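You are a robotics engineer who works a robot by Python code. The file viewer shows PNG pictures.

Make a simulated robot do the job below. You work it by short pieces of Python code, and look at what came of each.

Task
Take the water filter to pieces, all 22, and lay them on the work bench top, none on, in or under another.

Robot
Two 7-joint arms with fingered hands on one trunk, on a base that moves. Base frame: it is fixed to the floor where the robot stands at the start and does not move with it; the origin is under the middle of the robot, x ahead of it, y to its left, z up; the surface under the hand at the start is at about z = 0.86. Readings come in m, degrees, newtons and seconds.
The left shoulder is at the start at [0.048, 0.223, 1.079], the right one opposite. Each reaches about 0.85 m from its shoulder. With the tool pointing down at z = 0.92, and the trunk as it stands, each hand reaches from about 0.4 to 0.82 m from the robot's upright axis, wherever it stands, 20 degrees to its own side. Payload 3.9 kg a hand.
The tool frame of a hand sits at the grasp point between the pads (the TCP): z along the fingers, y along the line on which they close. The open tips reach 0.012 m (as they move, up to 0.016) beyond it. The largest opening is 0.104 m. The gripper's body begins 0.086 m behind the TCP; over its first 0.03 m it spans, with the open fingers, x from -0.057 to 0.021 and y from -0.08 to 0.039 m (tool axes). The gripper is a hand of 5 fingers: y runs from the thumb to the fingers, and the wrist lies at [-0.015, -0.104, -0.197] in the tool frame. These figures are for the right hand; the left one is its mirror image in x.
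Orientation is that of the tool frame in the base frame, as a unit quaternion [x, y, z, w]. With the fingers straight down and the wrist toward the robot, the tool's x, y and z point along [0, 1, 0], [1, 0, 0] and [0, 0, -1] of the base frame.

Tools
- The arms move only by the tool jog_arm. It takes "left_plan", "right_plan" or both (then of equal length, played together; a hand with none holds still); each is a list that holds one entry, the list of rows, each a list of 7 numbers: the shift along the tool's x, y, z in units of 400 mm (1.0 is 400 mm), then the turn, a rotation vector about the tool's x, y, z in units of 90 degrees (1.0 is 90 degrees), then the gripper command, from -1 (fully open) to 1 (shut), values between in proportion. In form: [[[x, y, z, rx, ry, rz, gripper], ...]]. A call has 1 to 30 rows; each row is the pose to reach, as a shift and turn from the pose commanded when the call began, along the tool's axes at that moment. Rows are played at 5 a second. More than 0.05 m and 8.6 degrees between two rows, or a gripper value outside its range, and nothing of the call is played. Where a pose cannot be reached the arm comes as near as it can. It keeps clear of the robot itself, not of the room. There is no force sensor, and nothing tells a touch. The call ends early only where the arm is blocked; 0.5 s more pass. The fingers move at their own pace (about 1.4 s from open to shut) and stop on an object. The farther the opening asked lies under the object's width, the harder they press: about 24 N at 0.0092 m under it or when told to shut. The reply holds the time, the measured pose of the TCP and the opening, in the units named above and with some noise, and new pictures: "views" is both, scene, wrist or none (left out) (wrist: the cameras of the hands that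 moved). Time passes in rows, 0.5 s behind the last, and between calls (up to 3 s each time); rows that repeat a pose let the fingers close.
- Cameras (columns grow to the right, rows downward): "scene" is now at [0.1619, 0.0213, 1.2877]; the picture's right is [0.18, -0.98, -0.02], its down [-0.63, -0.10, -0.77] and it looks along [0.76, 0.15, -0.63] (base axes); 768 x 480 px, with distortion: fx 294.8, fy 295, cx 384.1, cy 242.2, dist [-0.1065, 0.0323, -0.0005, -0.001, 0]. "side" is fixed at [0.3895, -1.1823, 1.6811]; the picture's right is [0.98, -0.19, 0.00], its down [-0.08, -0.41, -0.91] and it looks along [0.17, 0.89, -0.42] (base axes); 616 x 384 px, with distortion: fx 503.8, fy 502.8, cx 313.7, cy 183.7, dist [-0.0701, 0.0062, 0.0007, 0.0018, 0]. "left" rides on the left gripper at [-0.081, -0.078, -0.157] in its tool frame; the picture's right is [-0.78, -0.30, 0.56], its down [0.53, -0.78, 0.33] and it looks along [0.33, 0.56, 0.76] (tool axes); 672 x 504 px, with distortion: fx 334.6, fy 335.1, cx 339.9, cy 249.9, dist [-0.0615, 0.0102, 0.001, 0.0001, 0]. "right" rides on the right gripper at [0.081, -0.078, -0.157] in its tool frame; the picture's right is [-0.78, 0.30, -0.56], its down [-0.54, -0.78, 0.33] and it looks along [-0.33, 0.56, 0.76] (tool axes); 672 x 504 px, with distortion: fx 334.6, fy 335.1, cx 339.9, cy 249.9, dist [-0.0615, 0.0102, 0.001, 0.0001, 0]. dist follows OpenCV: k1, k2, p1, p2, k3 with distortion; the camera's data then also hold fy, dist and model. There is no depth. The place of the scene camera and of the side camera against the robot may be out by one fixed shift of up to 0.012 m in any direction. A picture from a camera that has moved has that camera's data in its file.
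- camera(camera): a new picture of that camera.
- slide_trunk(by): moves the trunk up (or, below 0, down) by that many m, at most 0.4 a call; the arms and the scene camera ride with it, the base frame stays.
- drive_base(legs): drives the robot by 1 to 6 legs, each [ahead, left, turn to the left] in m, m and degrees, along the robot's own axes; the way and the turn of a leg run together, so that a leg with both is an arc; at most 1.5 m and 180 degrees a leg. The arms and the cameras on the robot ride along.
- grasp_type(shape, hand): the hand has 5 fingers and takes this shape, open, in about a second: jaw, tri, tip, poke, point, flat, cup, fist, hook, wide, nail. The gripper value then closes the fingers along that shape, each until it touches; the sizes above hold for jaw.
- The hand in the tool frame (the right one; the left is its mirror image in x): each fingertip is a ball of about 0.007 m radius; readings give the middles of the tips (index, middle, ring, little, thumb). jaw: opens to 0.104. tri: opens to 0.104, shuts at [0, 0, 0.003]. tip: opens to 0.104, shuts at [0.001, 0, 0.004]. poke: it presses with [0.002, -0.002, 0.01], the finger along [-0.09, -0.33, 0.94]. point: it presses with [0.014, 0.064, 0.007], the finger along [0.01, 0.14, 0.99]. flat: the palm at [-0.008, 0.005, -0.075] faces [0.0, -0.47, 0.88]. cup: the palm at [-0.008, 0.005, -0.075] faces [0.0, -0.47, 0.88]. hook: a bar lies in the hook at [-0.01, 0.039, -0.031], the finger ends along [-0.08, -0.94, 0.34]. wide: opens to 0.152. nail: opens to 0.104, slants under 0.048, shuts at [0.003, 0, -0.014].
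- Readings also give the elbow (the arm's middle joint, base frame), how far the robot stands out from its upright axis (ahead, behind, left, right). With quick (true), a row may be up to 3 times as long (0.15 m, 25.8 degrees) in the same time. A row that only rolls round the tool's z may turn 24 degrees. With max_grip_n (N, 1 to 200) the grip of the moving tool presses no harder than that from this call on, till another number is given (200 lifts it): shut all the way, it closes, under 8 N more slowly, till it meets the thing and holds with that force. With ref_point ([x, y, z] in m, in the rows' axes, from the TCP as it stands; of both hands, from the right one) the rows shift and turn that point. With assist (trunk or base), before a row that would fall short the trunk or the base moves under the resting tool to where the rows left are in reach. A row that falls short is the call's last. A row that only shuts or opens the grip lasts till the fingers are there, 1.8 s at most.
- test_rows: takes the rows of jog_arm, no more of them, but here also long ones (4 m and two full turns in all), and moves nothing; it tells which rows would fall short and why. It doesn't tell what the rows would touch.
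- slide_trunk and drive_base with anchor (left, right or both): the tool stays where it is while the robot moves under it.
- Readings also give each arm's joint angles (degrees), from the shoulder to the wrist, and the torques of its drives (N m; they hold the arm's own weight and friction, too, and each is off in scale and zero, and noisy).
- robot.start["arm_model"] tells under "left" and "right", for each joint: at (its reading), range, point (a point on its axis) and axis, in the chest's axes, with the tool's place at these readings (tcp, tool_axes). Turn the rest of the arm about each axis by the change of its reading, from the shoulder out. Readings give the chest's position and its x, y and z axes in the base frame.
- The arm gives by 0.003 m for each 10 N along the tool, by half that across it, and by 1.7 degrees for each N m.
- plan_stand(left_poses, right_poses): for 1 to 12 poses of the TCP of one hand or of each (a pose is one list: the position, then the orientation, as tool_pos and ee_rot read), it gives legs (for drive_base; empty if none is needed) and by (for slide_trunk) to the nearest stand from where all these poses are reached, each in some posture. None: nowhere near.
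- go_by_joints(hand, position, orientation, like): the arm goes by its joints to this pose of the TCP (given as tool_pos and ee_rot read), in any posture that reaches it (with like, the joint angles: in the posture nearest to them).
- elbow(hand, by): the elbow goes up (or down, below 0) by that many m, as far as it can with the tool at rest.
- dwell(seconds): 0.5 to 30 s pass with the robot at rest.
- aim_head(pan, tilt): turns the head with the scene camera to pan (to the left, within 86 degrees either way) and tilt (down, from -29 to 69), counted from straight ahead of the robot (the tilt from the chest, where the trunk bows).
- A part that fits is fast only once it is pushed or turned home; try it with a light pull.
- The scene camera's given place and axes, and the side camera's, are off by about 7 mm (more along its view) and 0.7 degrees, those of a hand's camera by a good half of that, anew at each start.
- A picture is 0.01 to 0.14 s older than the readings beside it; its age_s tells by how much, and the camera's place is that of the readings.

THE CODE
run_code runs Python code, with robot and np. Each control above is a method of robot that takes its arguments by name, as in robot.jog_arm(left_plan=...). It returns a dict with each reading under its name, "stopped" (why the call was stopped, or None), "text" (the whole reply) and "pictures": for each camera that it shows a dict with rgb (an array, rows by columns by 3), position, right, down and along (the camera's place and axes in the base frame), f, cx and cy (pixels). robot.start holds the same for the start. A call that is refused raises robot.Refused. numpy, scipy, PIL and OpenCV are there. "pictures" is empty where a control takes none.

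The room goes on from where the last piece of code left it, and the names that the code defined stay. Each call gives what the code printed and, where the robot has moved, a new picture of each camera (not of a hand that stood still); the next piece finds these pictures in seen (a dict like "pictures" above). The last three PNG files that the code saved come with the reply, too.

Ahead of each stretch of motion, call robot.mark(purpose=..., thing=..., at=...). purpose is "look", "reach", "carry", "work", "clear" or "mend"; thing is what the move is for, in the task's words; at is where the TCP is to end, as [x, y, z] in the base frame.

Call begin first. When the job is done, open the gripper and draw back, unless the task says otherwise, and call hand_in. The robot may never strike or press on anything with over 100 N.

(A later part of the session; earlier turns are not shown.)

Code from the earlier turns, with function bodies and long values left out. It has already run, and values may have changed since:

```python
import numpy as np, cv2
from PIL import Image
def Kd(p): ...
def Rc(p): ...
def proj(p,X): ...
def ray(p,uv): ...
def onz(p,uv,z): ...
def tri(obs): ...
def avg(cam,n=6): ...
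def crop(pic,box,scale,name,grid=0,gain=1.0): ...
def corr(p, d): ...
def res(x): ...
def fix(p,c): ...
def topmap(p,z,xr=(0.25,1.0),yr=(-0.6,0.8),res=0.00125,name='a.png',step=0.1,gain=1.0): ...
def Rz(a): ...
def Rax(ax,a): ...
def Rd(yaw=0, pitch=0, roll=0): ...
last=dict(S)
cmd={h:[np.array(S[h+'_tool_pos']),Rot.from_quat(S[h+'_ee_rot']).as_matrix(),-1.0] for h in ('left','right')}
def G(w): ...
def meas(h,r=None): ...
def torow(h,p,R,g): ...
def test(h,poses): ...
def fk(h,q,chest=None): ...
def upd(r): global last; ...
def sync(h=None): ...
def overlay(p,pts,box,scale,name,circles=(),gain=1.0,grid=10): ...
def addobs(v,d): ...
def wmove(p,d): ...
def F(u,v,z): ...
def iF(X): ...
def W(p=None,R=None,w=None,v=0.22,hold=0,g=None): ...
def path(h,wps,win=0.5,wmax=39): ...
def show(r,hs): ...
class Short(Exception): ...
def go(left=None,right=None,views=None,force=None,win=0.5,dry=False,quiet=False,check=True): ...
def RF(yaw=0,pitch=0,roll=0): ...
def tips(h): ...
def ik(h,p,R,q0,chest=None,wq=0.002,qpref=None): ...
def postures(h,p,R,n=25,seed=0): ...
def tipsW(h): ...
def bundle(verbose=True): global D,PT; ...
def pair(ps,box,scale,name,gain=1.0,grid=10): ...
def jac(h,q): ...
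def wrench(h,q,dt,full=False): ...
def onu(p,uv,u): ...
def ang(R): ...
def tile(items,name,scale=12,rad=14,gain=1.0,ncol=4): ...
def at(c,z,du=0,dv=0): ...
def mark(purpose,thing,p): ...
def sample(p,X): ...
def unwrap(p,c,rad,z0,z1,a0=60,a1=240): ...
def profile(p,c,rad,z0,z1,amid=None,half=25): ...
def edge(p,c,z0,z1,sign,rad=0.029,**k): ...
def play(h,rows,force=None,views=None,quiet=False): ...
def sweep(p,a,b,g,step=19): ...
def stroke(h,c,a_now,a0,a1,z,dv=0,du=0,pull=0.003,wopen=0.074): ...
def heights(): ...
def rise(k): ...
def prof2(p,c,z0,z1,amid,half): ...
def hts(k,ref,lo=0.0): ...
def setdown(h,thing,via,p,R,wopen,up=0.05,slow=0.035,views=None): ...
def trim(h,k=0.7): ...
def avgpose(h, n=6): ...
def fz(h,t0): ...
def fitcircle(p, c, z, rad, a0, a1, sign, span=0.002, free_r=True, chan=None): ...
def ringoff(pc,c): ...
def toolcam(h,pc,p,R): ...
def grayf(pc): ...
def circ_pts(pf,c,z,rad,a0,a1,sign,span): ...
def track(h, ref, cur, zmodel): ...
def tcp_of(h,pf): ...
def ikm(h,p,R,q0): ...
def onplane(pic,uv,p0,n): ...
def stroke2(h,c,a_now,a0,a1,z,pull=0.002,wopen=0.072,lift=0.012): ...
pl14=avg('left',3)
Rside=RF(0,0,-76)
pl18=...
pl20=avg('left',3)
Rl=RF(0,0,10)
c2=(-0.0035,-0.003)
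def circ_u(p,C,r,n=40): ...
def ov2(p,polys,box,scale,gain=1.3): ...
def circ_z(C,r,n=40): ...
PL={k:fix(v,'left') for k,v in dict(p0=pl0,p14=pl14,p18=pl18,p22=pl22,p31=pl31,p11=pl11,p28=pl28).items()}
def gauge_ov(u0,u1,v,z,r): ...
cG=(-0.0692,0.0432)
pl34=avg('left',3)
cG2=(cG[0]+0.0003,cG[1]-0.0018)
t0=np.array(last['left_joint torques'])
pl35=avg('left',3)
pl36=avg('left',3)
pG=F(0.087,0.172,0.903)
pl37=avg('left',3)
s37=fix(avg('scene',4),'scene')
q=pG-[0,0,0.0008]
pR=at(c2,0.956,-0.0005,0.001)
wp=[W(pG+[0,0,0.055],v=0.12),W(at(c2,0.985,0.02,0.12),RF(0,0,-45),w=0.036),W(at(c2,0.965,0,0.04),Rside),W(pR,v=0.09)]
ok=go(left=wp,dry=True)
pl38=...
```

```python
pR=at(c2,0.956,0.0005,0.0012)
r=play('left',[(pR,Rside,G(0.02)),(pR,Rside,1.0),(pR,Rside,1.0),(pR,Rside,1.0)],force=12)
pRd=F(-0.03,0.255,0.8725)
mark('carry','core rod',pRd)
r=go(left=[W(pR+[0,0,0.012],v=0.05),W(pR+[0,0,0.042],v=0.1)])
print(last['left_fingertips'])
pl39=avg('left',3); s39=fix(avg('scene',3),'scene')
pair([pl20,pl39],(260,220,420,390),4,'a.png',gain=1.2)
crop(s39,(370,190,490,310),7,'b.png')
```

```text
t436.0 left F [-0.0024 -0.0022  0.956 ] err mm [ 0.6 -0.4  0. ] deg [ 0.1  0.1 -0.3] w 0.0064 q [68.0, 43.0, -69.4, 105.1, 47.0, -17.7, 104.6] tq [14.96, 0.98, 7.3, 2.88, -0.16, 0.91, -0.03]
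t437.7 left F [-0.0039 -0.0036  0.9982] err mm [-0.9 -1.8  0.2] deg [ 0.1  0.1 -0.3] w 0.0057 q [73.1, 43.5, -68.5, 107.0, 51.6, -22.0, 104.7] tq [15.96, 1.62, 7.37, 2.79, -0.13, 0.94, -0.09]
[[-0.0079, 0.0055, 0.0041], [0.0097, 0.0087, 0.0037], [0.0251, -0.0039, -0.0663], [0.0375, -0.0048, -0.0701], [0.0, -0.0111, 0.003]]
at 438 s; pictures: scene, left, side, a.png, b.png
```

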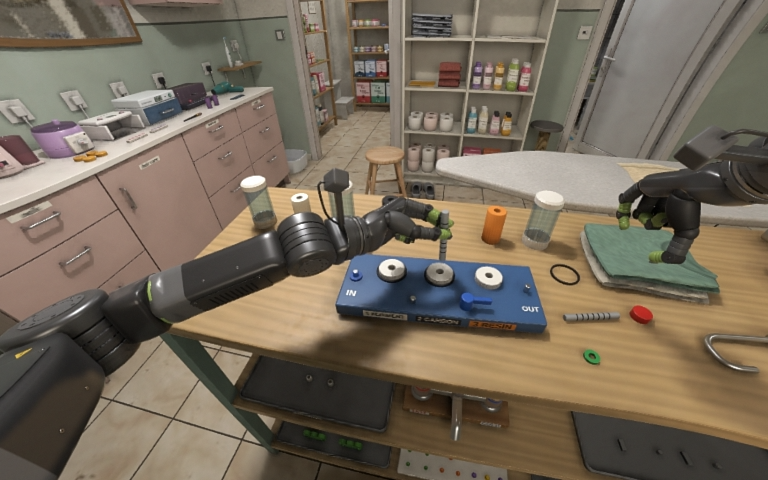

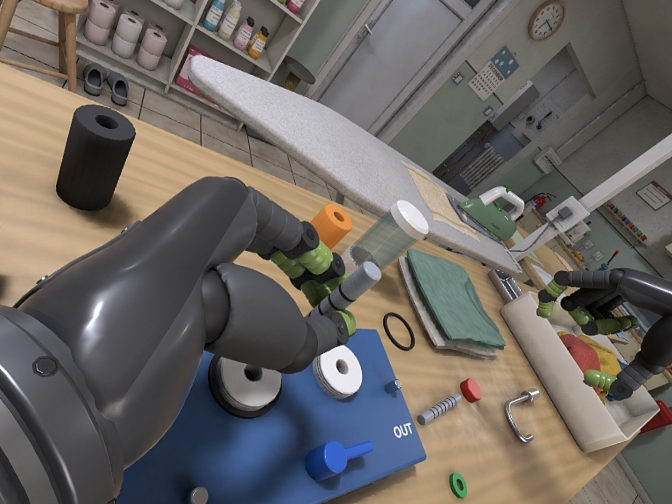

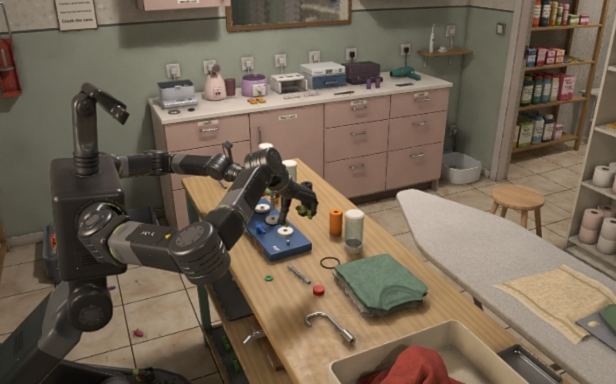

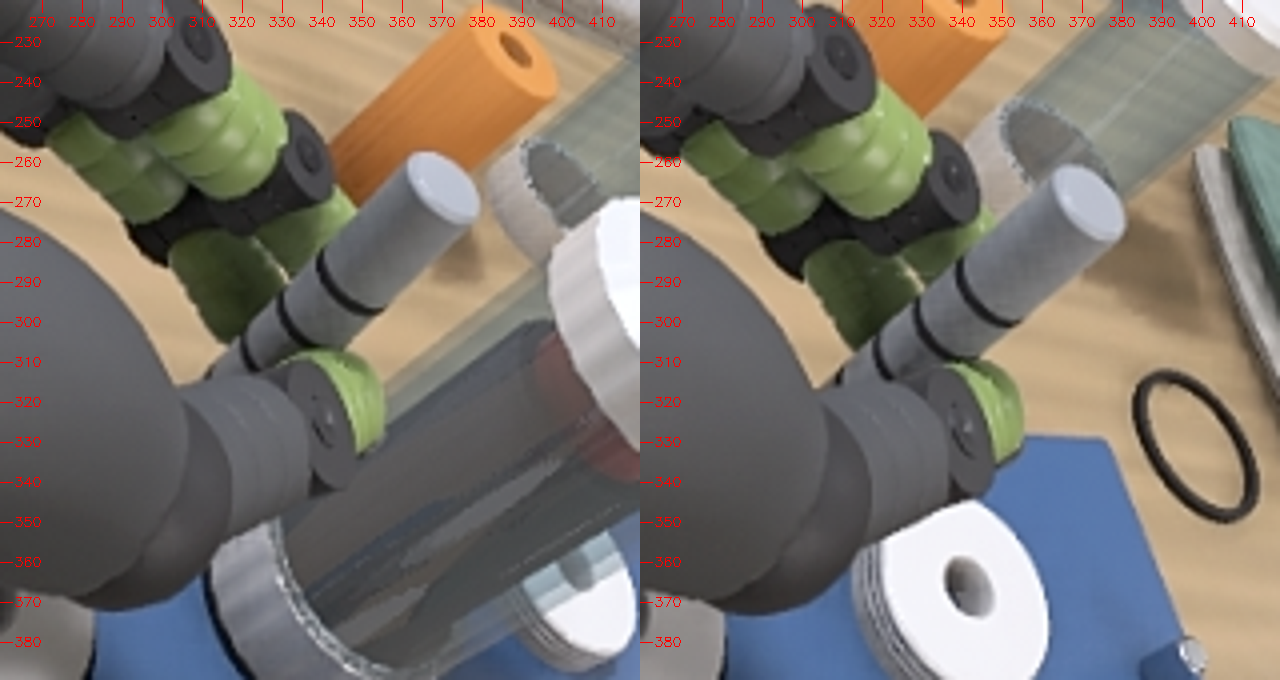

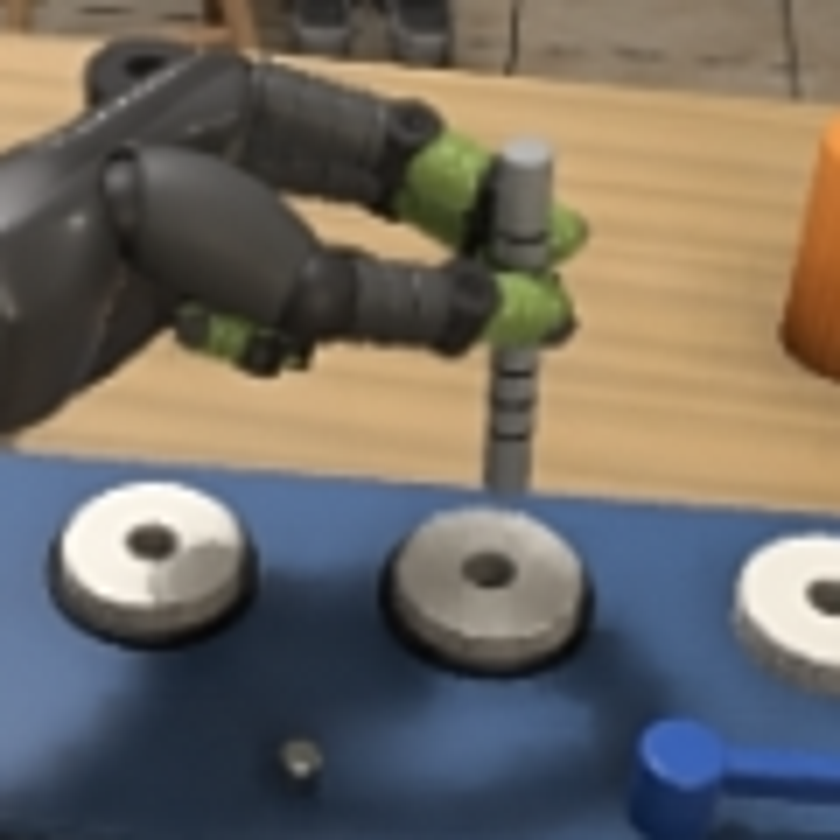

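```python
wp=[W(F(-0.02,0.17,0.985),RF(0,0,-25)),W(pRd+[0,0,0.04],Rl),W(pRd,v=0.05)]
r=go(left=wp,force=8)
print(last['left_fingertips'])
pl40=avg('left',3); s40=fix(avg('scene',3),'scene')
pair([pl39,pl40],(260,220,420,390),4,'a.png',gain=1.2)
crop(s40,(230,200,400,320),5,'b.png')
```

```text
t441.4 left F [-0.03    0.2539  0.8738] err mm [-0.  -1.1  1.3] deg [-0.2 -0.   0. ] w 0.0052 q [100.9, 54.9, -97.8, 114.6, 52.4, -76.3, 64.7] tq [12.83, -1.29, 6.59, 0.1, -0.55, 0.07, 0.08]
[[-0.0079, 0.0055, 0.0041], [0.0083, 0.009, 0.0039], [0.0251, -0.0039, -0.0663], [0.0375, -0.0048, -0.0701], [0.0009, -0.0138, 0.0031]]
at 441 s; pictures: scene, left, side, a.png, b.png
```

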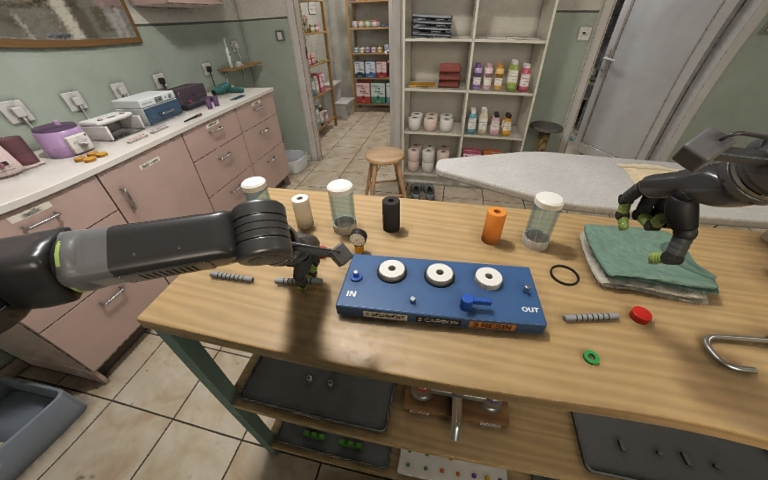

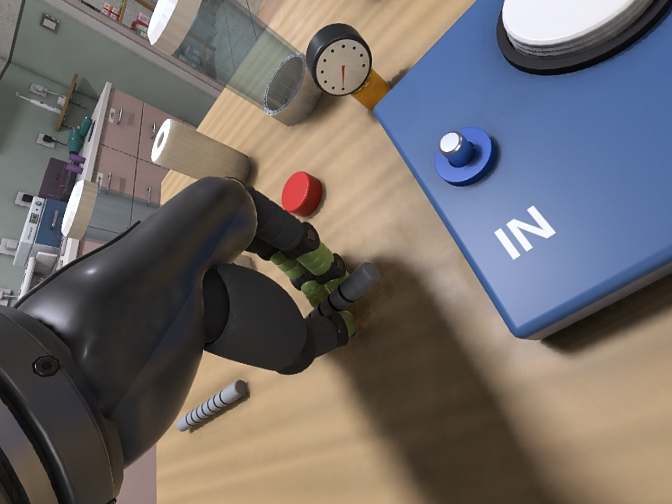

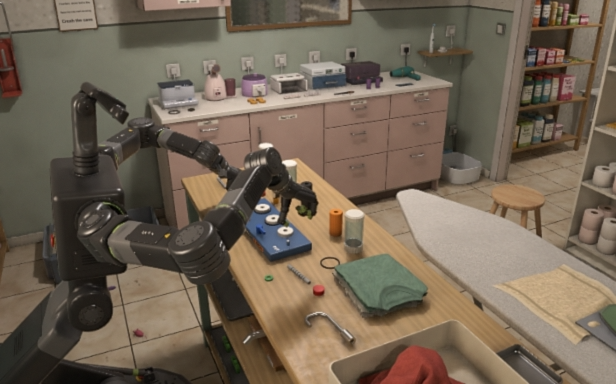

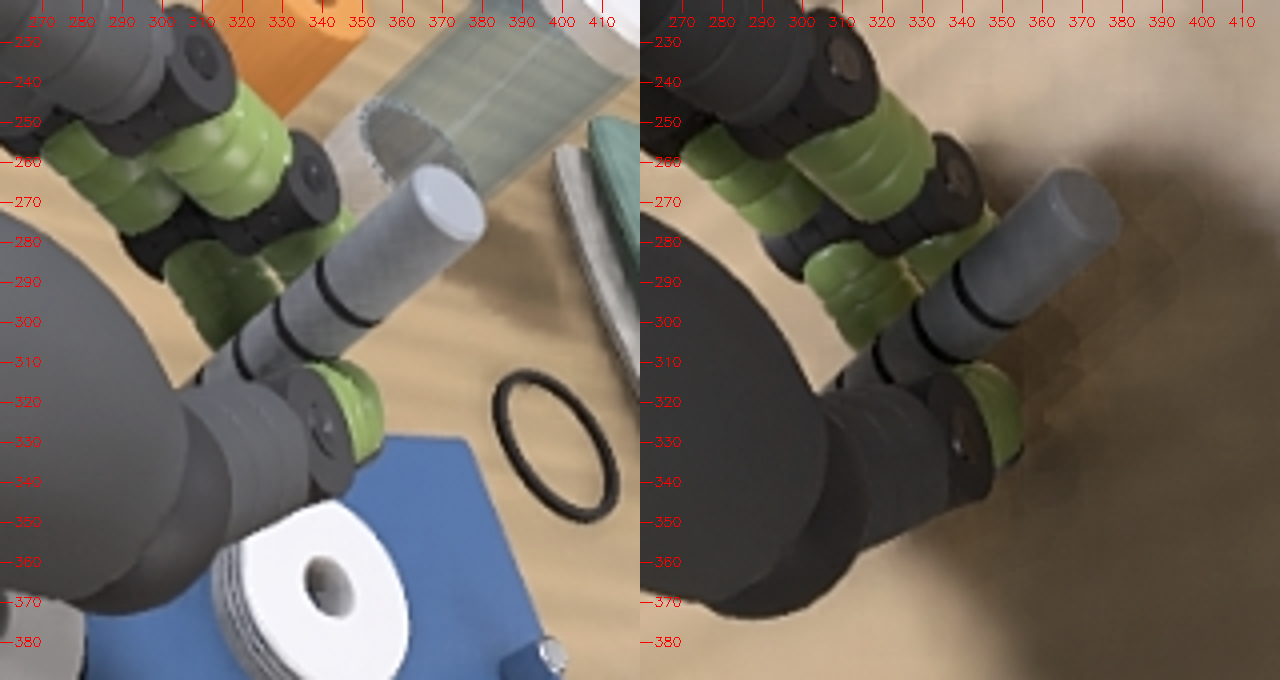

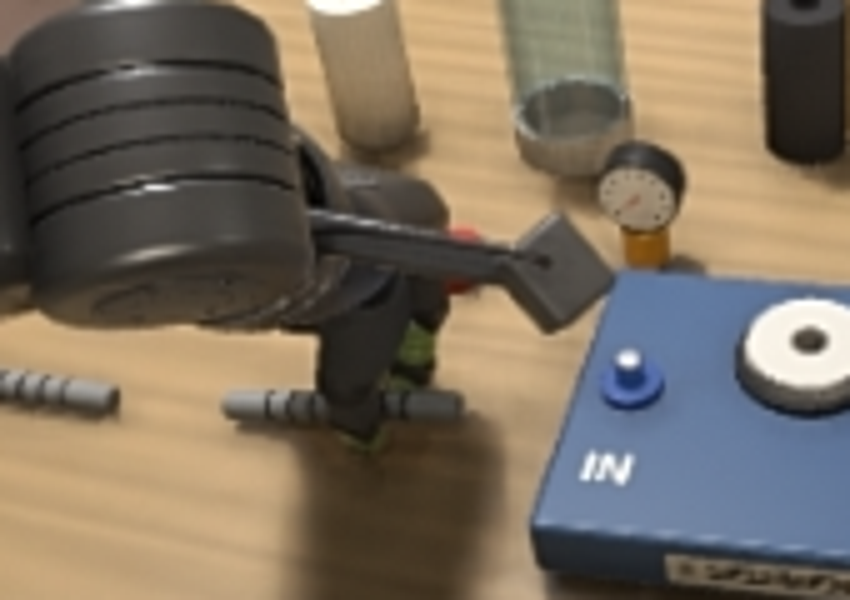

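```python
for uv in ((340,361),(440,378),(560,397)):
    pass
g=cv2.GaussianBlur(s40['rgb'].astype(np.float32),(0,0),0.7)
for v in (0.2,0.1,0.0,-0.1,-0.2):
    us=np.arange(-0.24,-0.14,0.0005); X=np.array([F(u,v,0.8595) for u in us]); val=sample(dict(s40,rgb=g),X[None])[0].mean(1)
    d=np.gradient(val); print(v,round(us[d.argmax()],4))
P34=fix(pl34,'left'); P36=fix(pl36,'left'); P38=fix(pl38,'left')
def lev(cu,cv_,zt,r):
    polys=[circ_z((cu,cv_,zt),r),circ_z((cu,cv_,0.891),r),[F(cu,cv_,zt),F(cu,cv_-0.04,zt)]]
    ims=[]
    for p in (P34,P36,PL['p31'],PL['p22'],P38):
        uv=proj(p,F(cu,cv_-0.012,0.905))[0]; h=55
        ims.append(cv2.resize(ov2(p,polys,(int(uv[0])-h,int(uv[1])-h,int(uv[0])+h,int(uv[1])+h),4),(440,440)))
    uv=proj(s40,F(cu,cv_-0.012,0.905))[0]; ims.append(ov2(s40,polys,(int(uv[0])-22,int(uv[1])-22,int(uv[0])+22,int(uv[1])+22),10))
    Image.fromarray(np.concatenate([np.concatenate(ims[:3],1),np.concatenate(ims[3:],1)],0)).save('a.png')
lev(-0.071,-0.047,0.913,0.0105)
```

```text
0.2 -0.1945
0.1 -0.185
0.0 -0.1945
-0.1 -0.2025
-0.2 -0.2085
at 441 s; pictures: a.png
```

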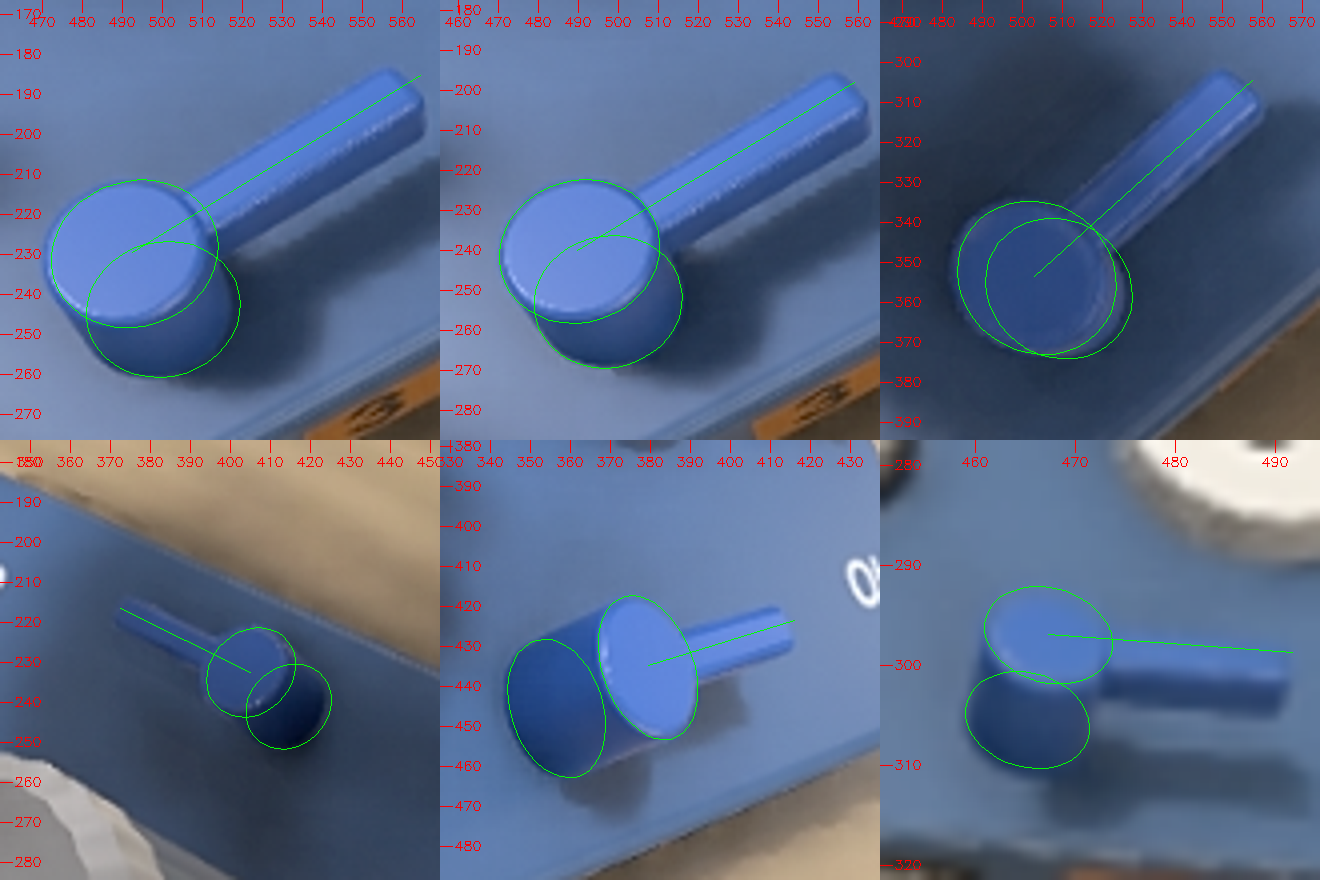

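```python
mark('clear','core rod',pRd+[0,0,0.05])
q=pRd.copy()
play('left',[(q,Rl,G(0.016)),(q,Rl,G(0.016)),(q,Rl,G(0.03)),(q,Rl,G(0.03))],quiet=True)
cL=(-0.0708,-0.0466)
mark('reach','valve lever',at(cL,0.907))
r=go(left=[W(pRd+[0,0,0.07],v=0.15),W(F(-0.06,0.03,0.96),RF(0),w=0.042),W(at(cL,0.945)),W(at(cL,0.907),v=0.08)])
s41=fix(avg('scene',3),'scene'); pl41=avg('left',3)
pair([pl14,pl41],(270,220,440,390),4,'a.png',gain=1.3)
overlay(s41,list(tipsW('left')),(420,240,520,330),8,'b.png')
```

```text
t447.5 left F [-0.0707 -0.0465  0.907 ] err mm [0.1 0.1 0. ] deg [-0.   0.2 -0.2] w 0.0404 q [103.1, 10.8, -92.7, 101.5, 58.4, -89.0, 93.4] tq [16.43, 0.62, 6.95, -0.33, -0.7, 0.03, 0.0]
at 447 s; pictures: scene, left, side, a.png, b.png
```

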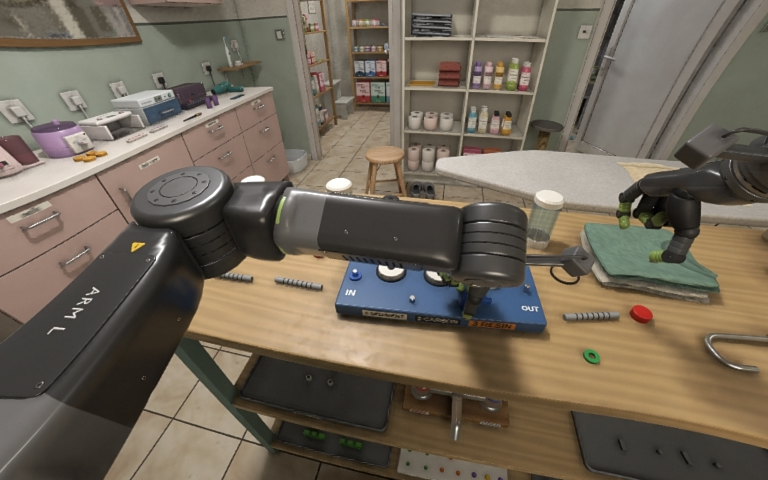

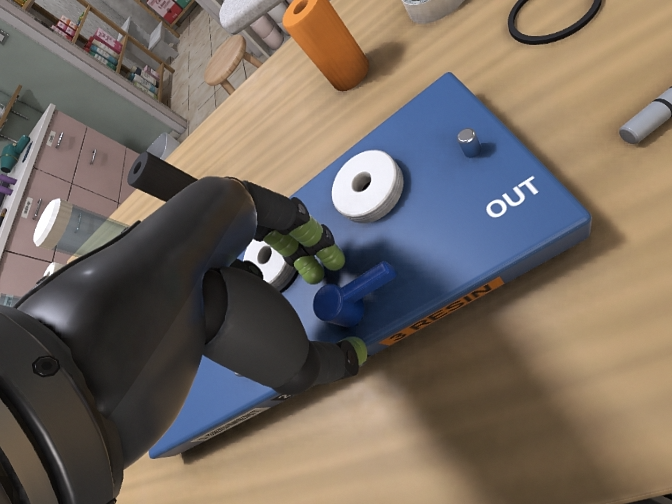

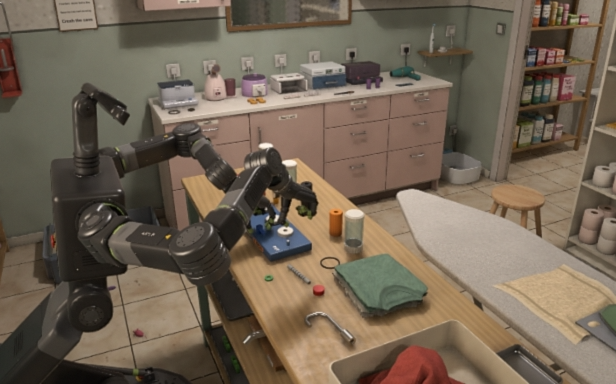

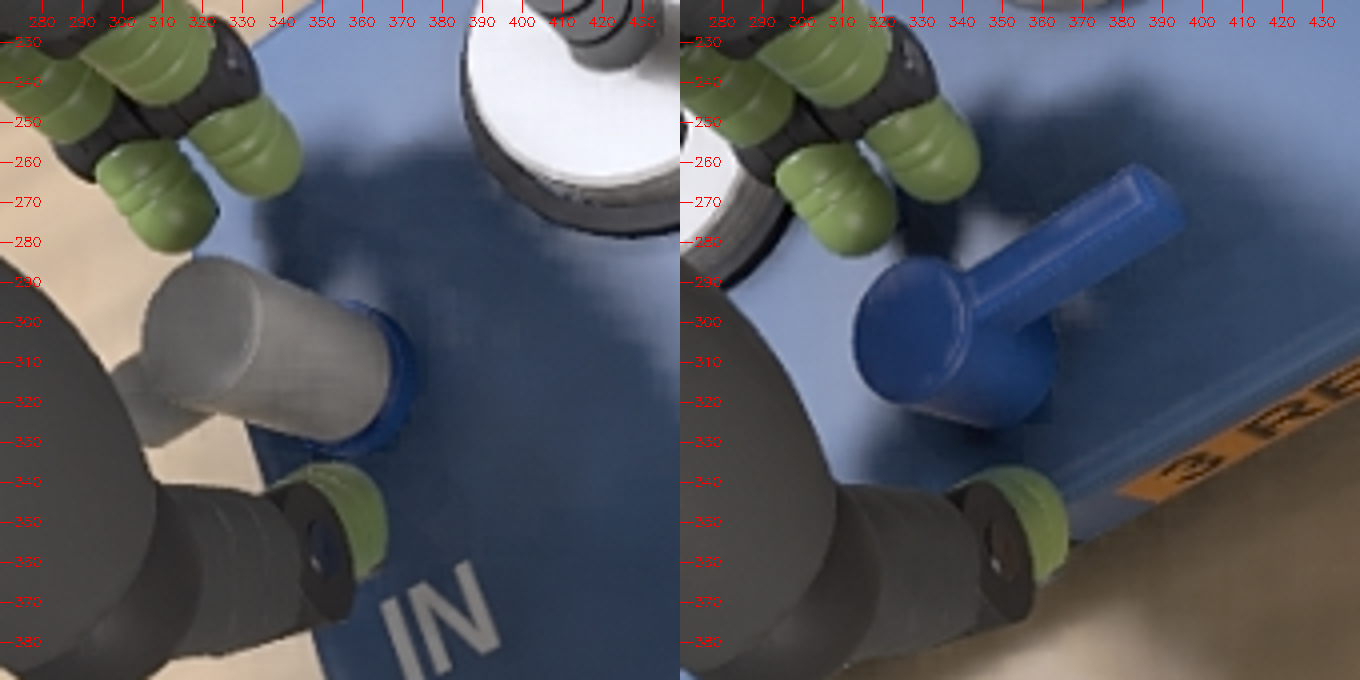

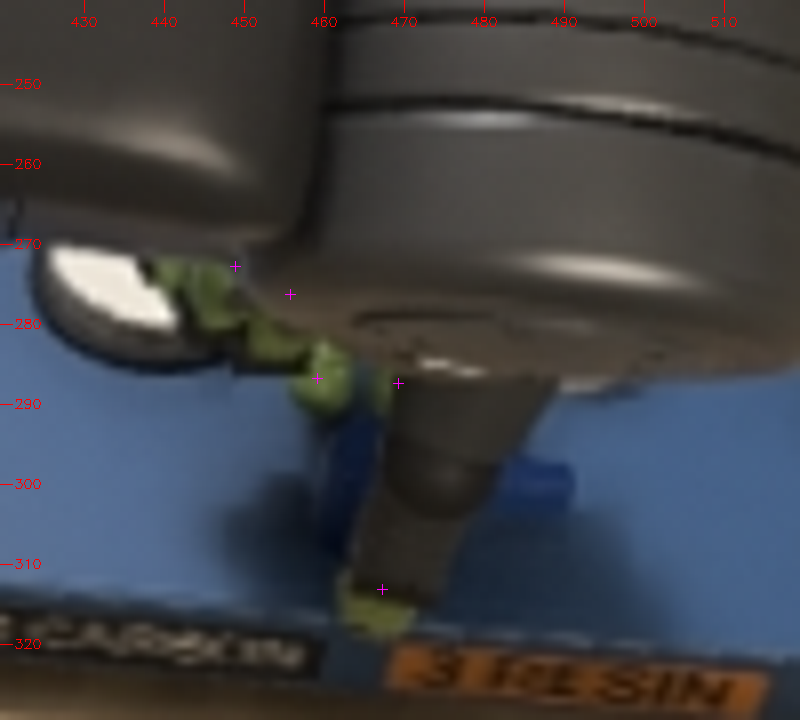

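```python
cL2=(cL[0]-0.0008,cL[1]+0.0003)
r=play('left',[(at(cL2,0.907),RF(0),G(0.03)),(at(cL2,0.907),RF(0),1.0),(at(cL2,0.907),RF(0),1.0)],force=20)
print(last['left_fingertips'])
t0=np.array(last['left_joint torques']); pl42=avg('left',3)
mark('work','valve lever',at(cL2,0.94))
r=play('left',[(at(cL2,z),RF(0),1.0) for z in (0.909,0.911,0.913,0.915)])
print(fz('left',t0)); print(last['left_fingertips'])
pl43=avg('left',3)
pair([pl42,pl43],(270,230,420,390),4,'a.png',gain=1.6)
```

```text
t449.6 left F [-0.0715 -0.0465  0.9065] err mm [ 0.1 -0.2 -0.5] deg [-0.   0.2 -0.2] w 0.0139 q [103.0, 11.0, -92.7, 101.8, 58.4, -89.1, 93.5] tq [16.72, -1.02, 7.18, -0.58, -0.56, 0.14, 0.03]
[[-0.0085, 0.012, 0.0039], [0.0076, 0.0105, 0.0035], [0.0243, -0.0066, -0.059], [0.036, -0.0072, -0.065], [-0.0006, -0.0161, 0.0029]]
t450.9 left F [-0.0709 -0.0457  0.9149] err mm [ 0.7  0.6 -0.1] deg [-0.   0.2 -0.2] w 0.0121 q [103.6, 11.1, -91.9, 101.4, 59.2, -89.5, 92.7] tq [16.84, -0.47, 6.96, -1.22, -1.04, 0.04, 0.05]
[ 2.2 -0.  -0.6]
[[-0.0085, 0.012, 0.0039], [0.0104, 0.0086, 0.0027], [0.025, -0.003, -0.0666], [0.0366, -0.0055, -0.0704], [-0.001, -0.015, 0.0017]]
at 451 s; pictures: scene, left, side, a.png
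```

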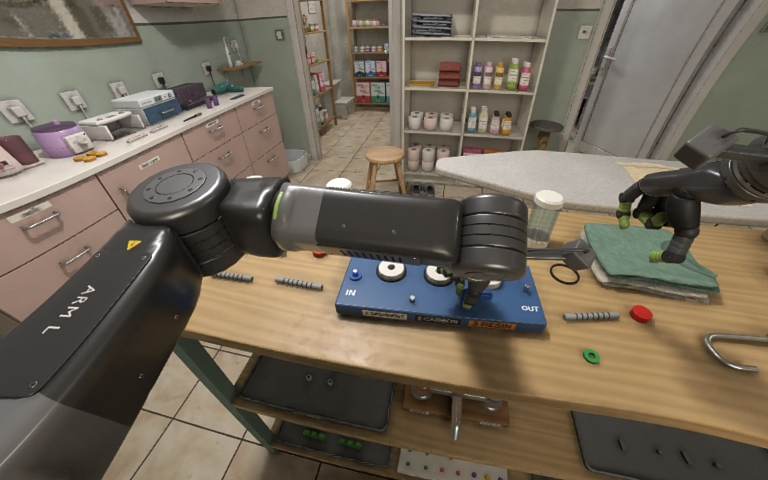

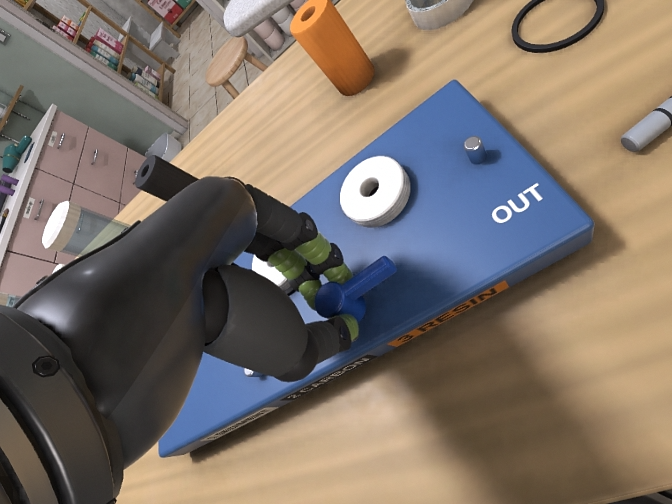

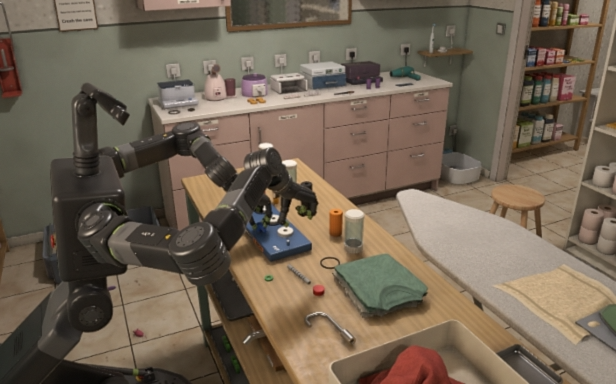

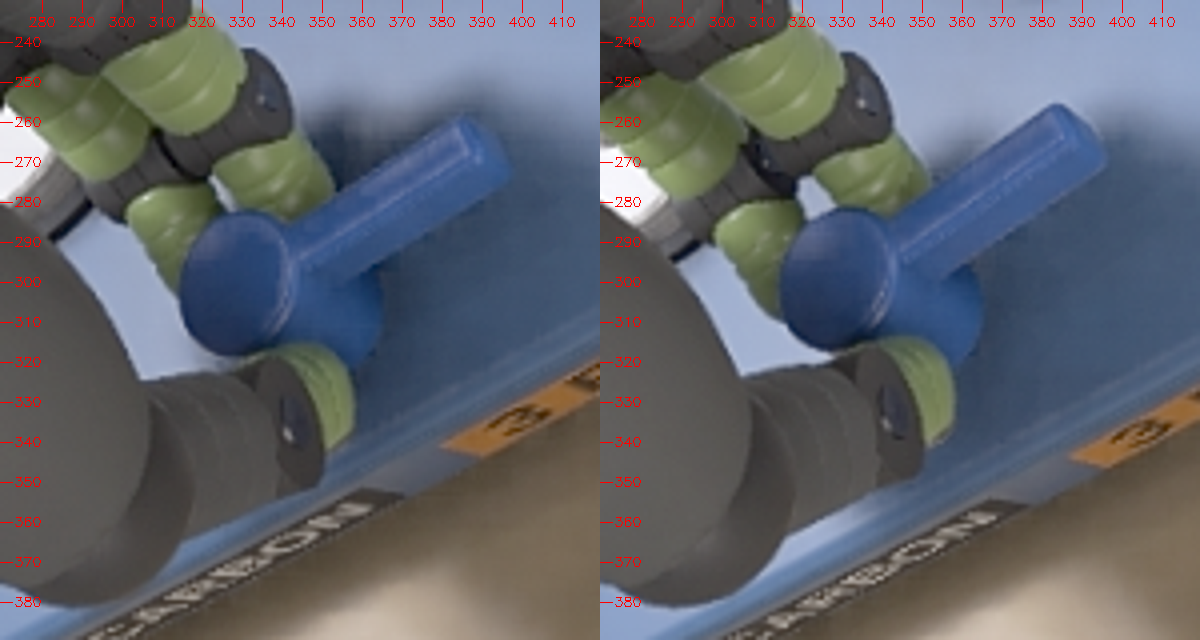

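```python
pL=F(-0.151,-0.07,0.8748)
mark('carry','valve lever',pL)
r=go(left=[W(at(cL2,0.942),v=0.08),W(F(-0.145,-0.068,0.94),v=0.15),W(pL+[0,0,0.035],v=0.15),W(pL,v=0.05)],force=11)
pl44=avg('left',3); s44=fix(avg('scene',3),'scene')
pair([pl43,pl44],(270,230,420,390),4,'a.png',gain=1.4)
```

```text
t453.4 left F [-0.1515 -0.0711  0.8768] err mm [-0.5 -1.1  2. ] deg [-0.1  0.1 -0.2] w 0.0135 q [101.7, 4.9, -95.7, 111.6, 57.1, -95.3, 108.5] tq [13.01, 0.32, 5.35, 0.36, -0.38, 0.01, 0.11]
at 453 s; pictures: scene, left, side, a.png
```

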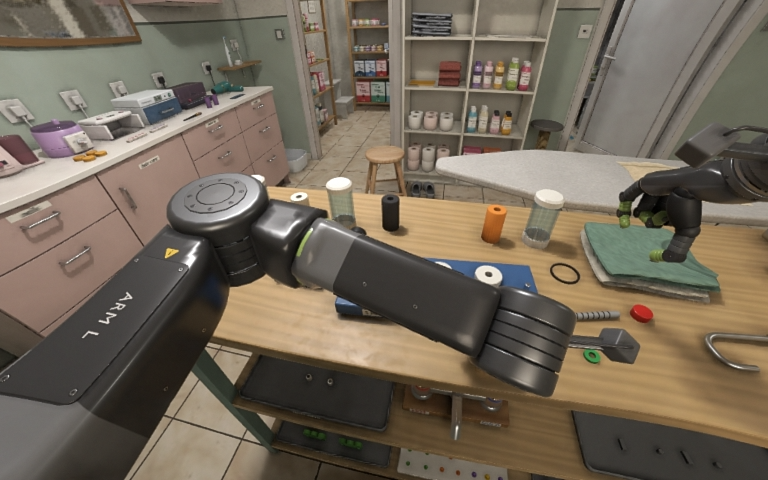

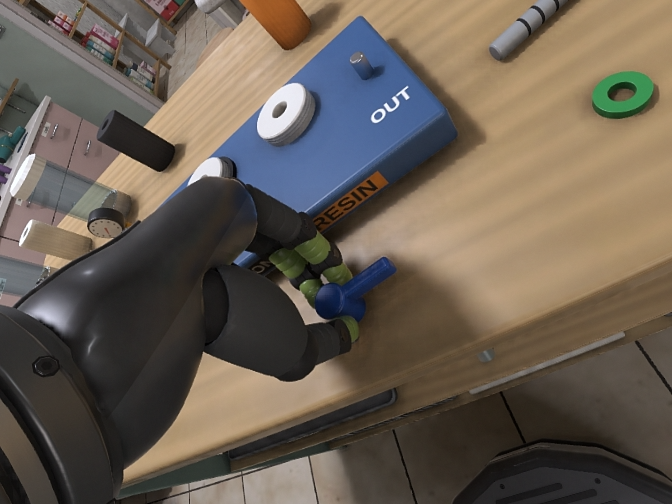

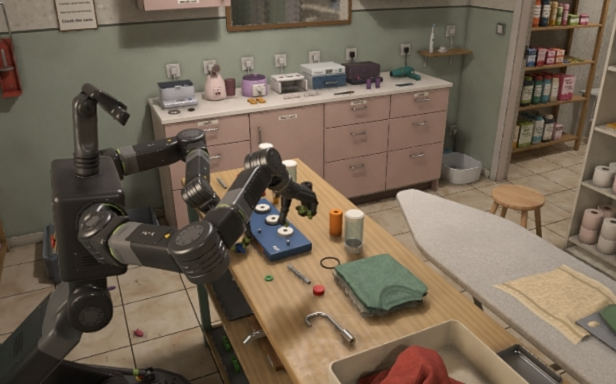

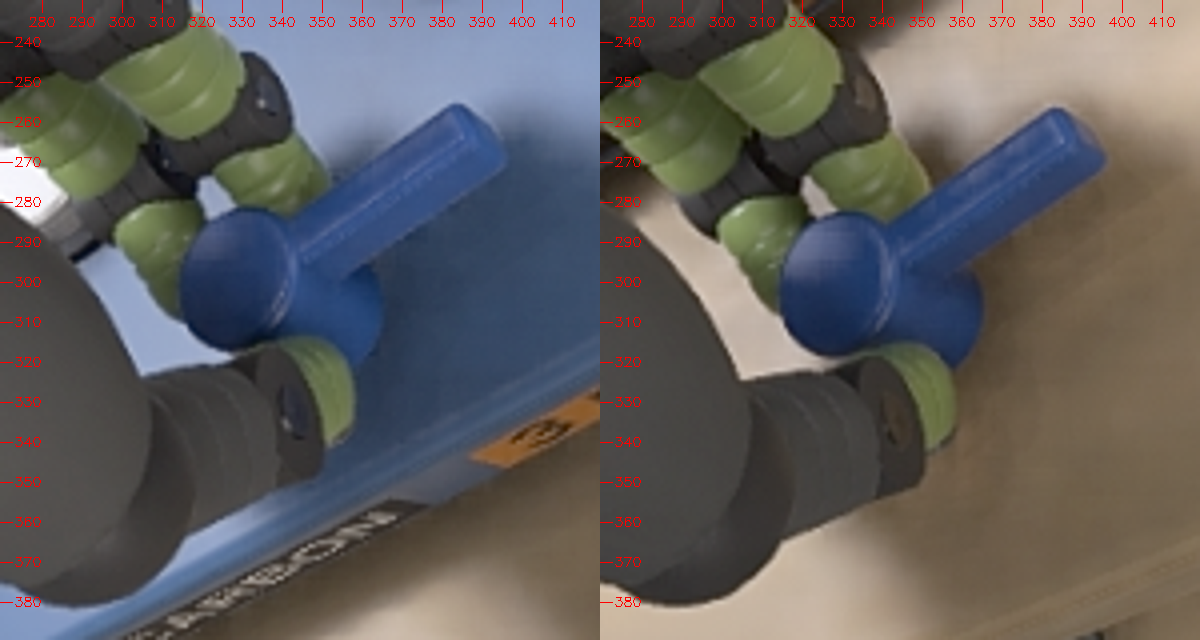

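```python
mark('clear','valve lever',pL+[0,0,0.06])
play('left',[(pL,RF(0),G(0.034))]*3,quiet=True)
cW=(-0.0242,0.153)
mark('reach','blue washer',at(cW,0.881))
r=go(left=[W(pL+[0,0,0.07],v=0.15),W(at(cW,0.95))])
upd(robot.grasp_type(shape='nail',hand='left')); cmd['left'][2]=-1.0
r=go(left=[W(at(cW,0.925),w=0.034,v=0.03),W(at(cW,0.896),v=0.06)])
print(last['left_fingertips'])
s45=fix(avg('scene',4),'scene'); pl45=avg('left',4)
crop(pl45,(270,230,410,370),7,'a.png',10,1.6)
overlay(s45,list(tipsW('left')),(320,230,400,310),10,'b.png',circles=[(at(cW,0.895),0.0115)])
```

```text
t458.1 left F [-0.0254  0.1538  0.9532] err mm [-1.2  0.8  3.2] deg [-0.1  0.1 -0.3] w 0.0349 q [105.5, 43.8, -88.7, 111.0, 63.6, -81.2, 70.6] tq [15.61, -1.8, 6.9, -0.46, -0.7, 0.19, 0.06]
t463.1 left F [-0.0248  0.1524  0.8961] err mm [-0.6 -0.6  0.1] deg [-0.   0.2 -0.2] w 0.035 q [100.4, 43.8, -92.4, 112.0, 56.9, -77.2, 74.3] tq [14.7, -0.91, 7.08, -0.08, -0.7, 0.18, 0.12]
[[-0.0019, 0.0236, -0.0142], [0.0088, -0.0049, -0.0471], [0.0259, -0.0069, -0.0547], [0.0371, -0.0091, -0.0617], [-0.0019, -0.0246, -0.0153]]
at 463 s; pictures: scene, left, side, a.png, b.png
```

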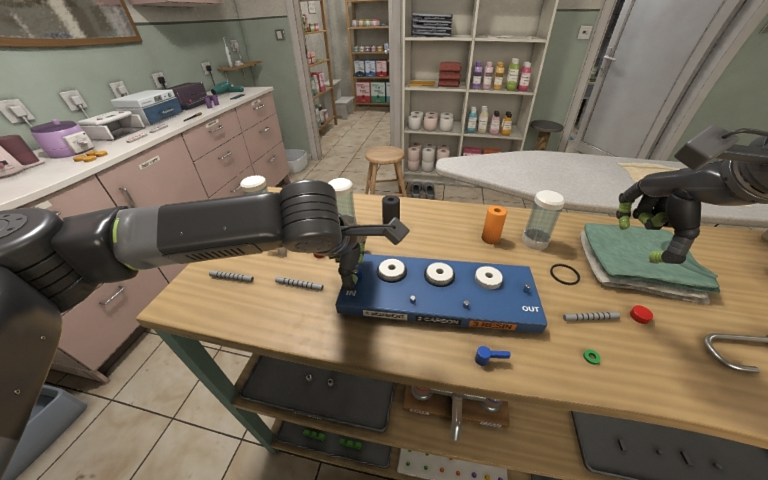

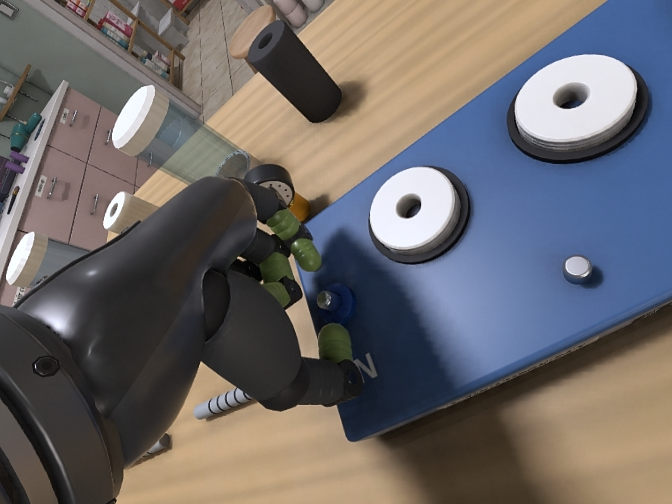

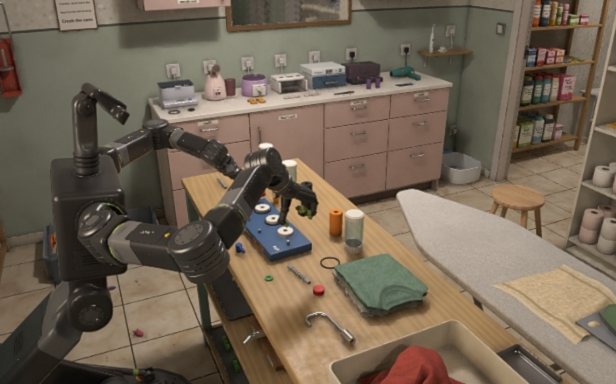

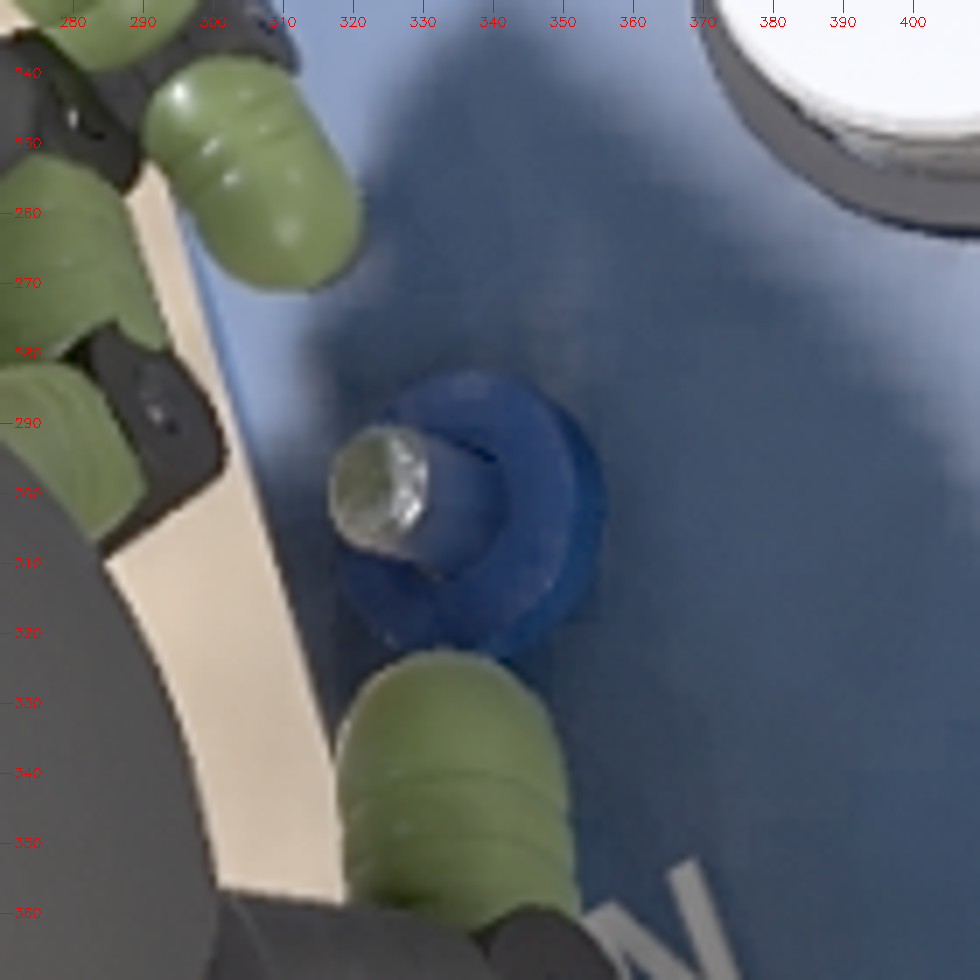

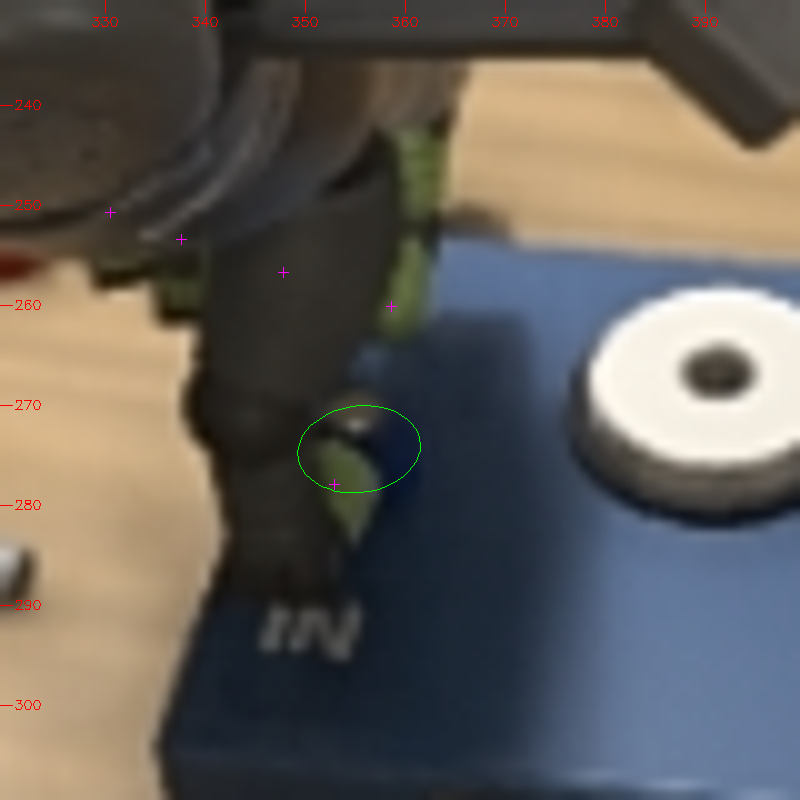

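```python
cW2=(cW[0],cW[1]+0.002)
t0=np.array(last['left_joint torques'])
r=play('left',[(at(cW2,z),RF(0),G(0.034)) for z in (0.891,0.886,0.883,0.8805)])
print(fz('left',t0)); pl46=avg('left',3)
r=play('left',[(at(cW2,0.8805),RF(0),1.0)],force=5)
print(last['left_fingertips']); pl47=avg('left',3)
pair([pl46,pl47],(270,230,380,360),6,'a.png',gain=1.8)
```

```text
t464.1 left F [-0.0236  0.1554  0.8822] err mm [0.6 0.4 1.7] deg [-0.  -0.3 -0.2] w 0.0355 q [98.7, 44.3, -93.0, 112.0, 54.8, -75.9, 74.7] tq [12.61, -0.62, 5.27, -0.25, -0.29, 0.06, -0.07]
[ 0.3  0.5 -4.5]
t464.9 left F [-0.0241  0.1546  0.8823] err mm [ 0.1 -0.4  1.8] deg [-0.  -0.3 -0.2] w 0.0248 q [98.7, 44.3, -92.9, 111.9, 54.8, -75.9, 74.6] tq [12.8, -0.57, 5.26, 0.63, -0.09, 0.09, 0.02]
[[-0.003, 0.0188, -0.0146], [0.0088, -0.0049, -0.0471], [0.0259, -0.0069, -0.0547], [0.0371, -0.0091, -0.0617], [-0.0018, -0.02, -0.0152]]
at 465 s; pictures: scene, left, side, a.png
```

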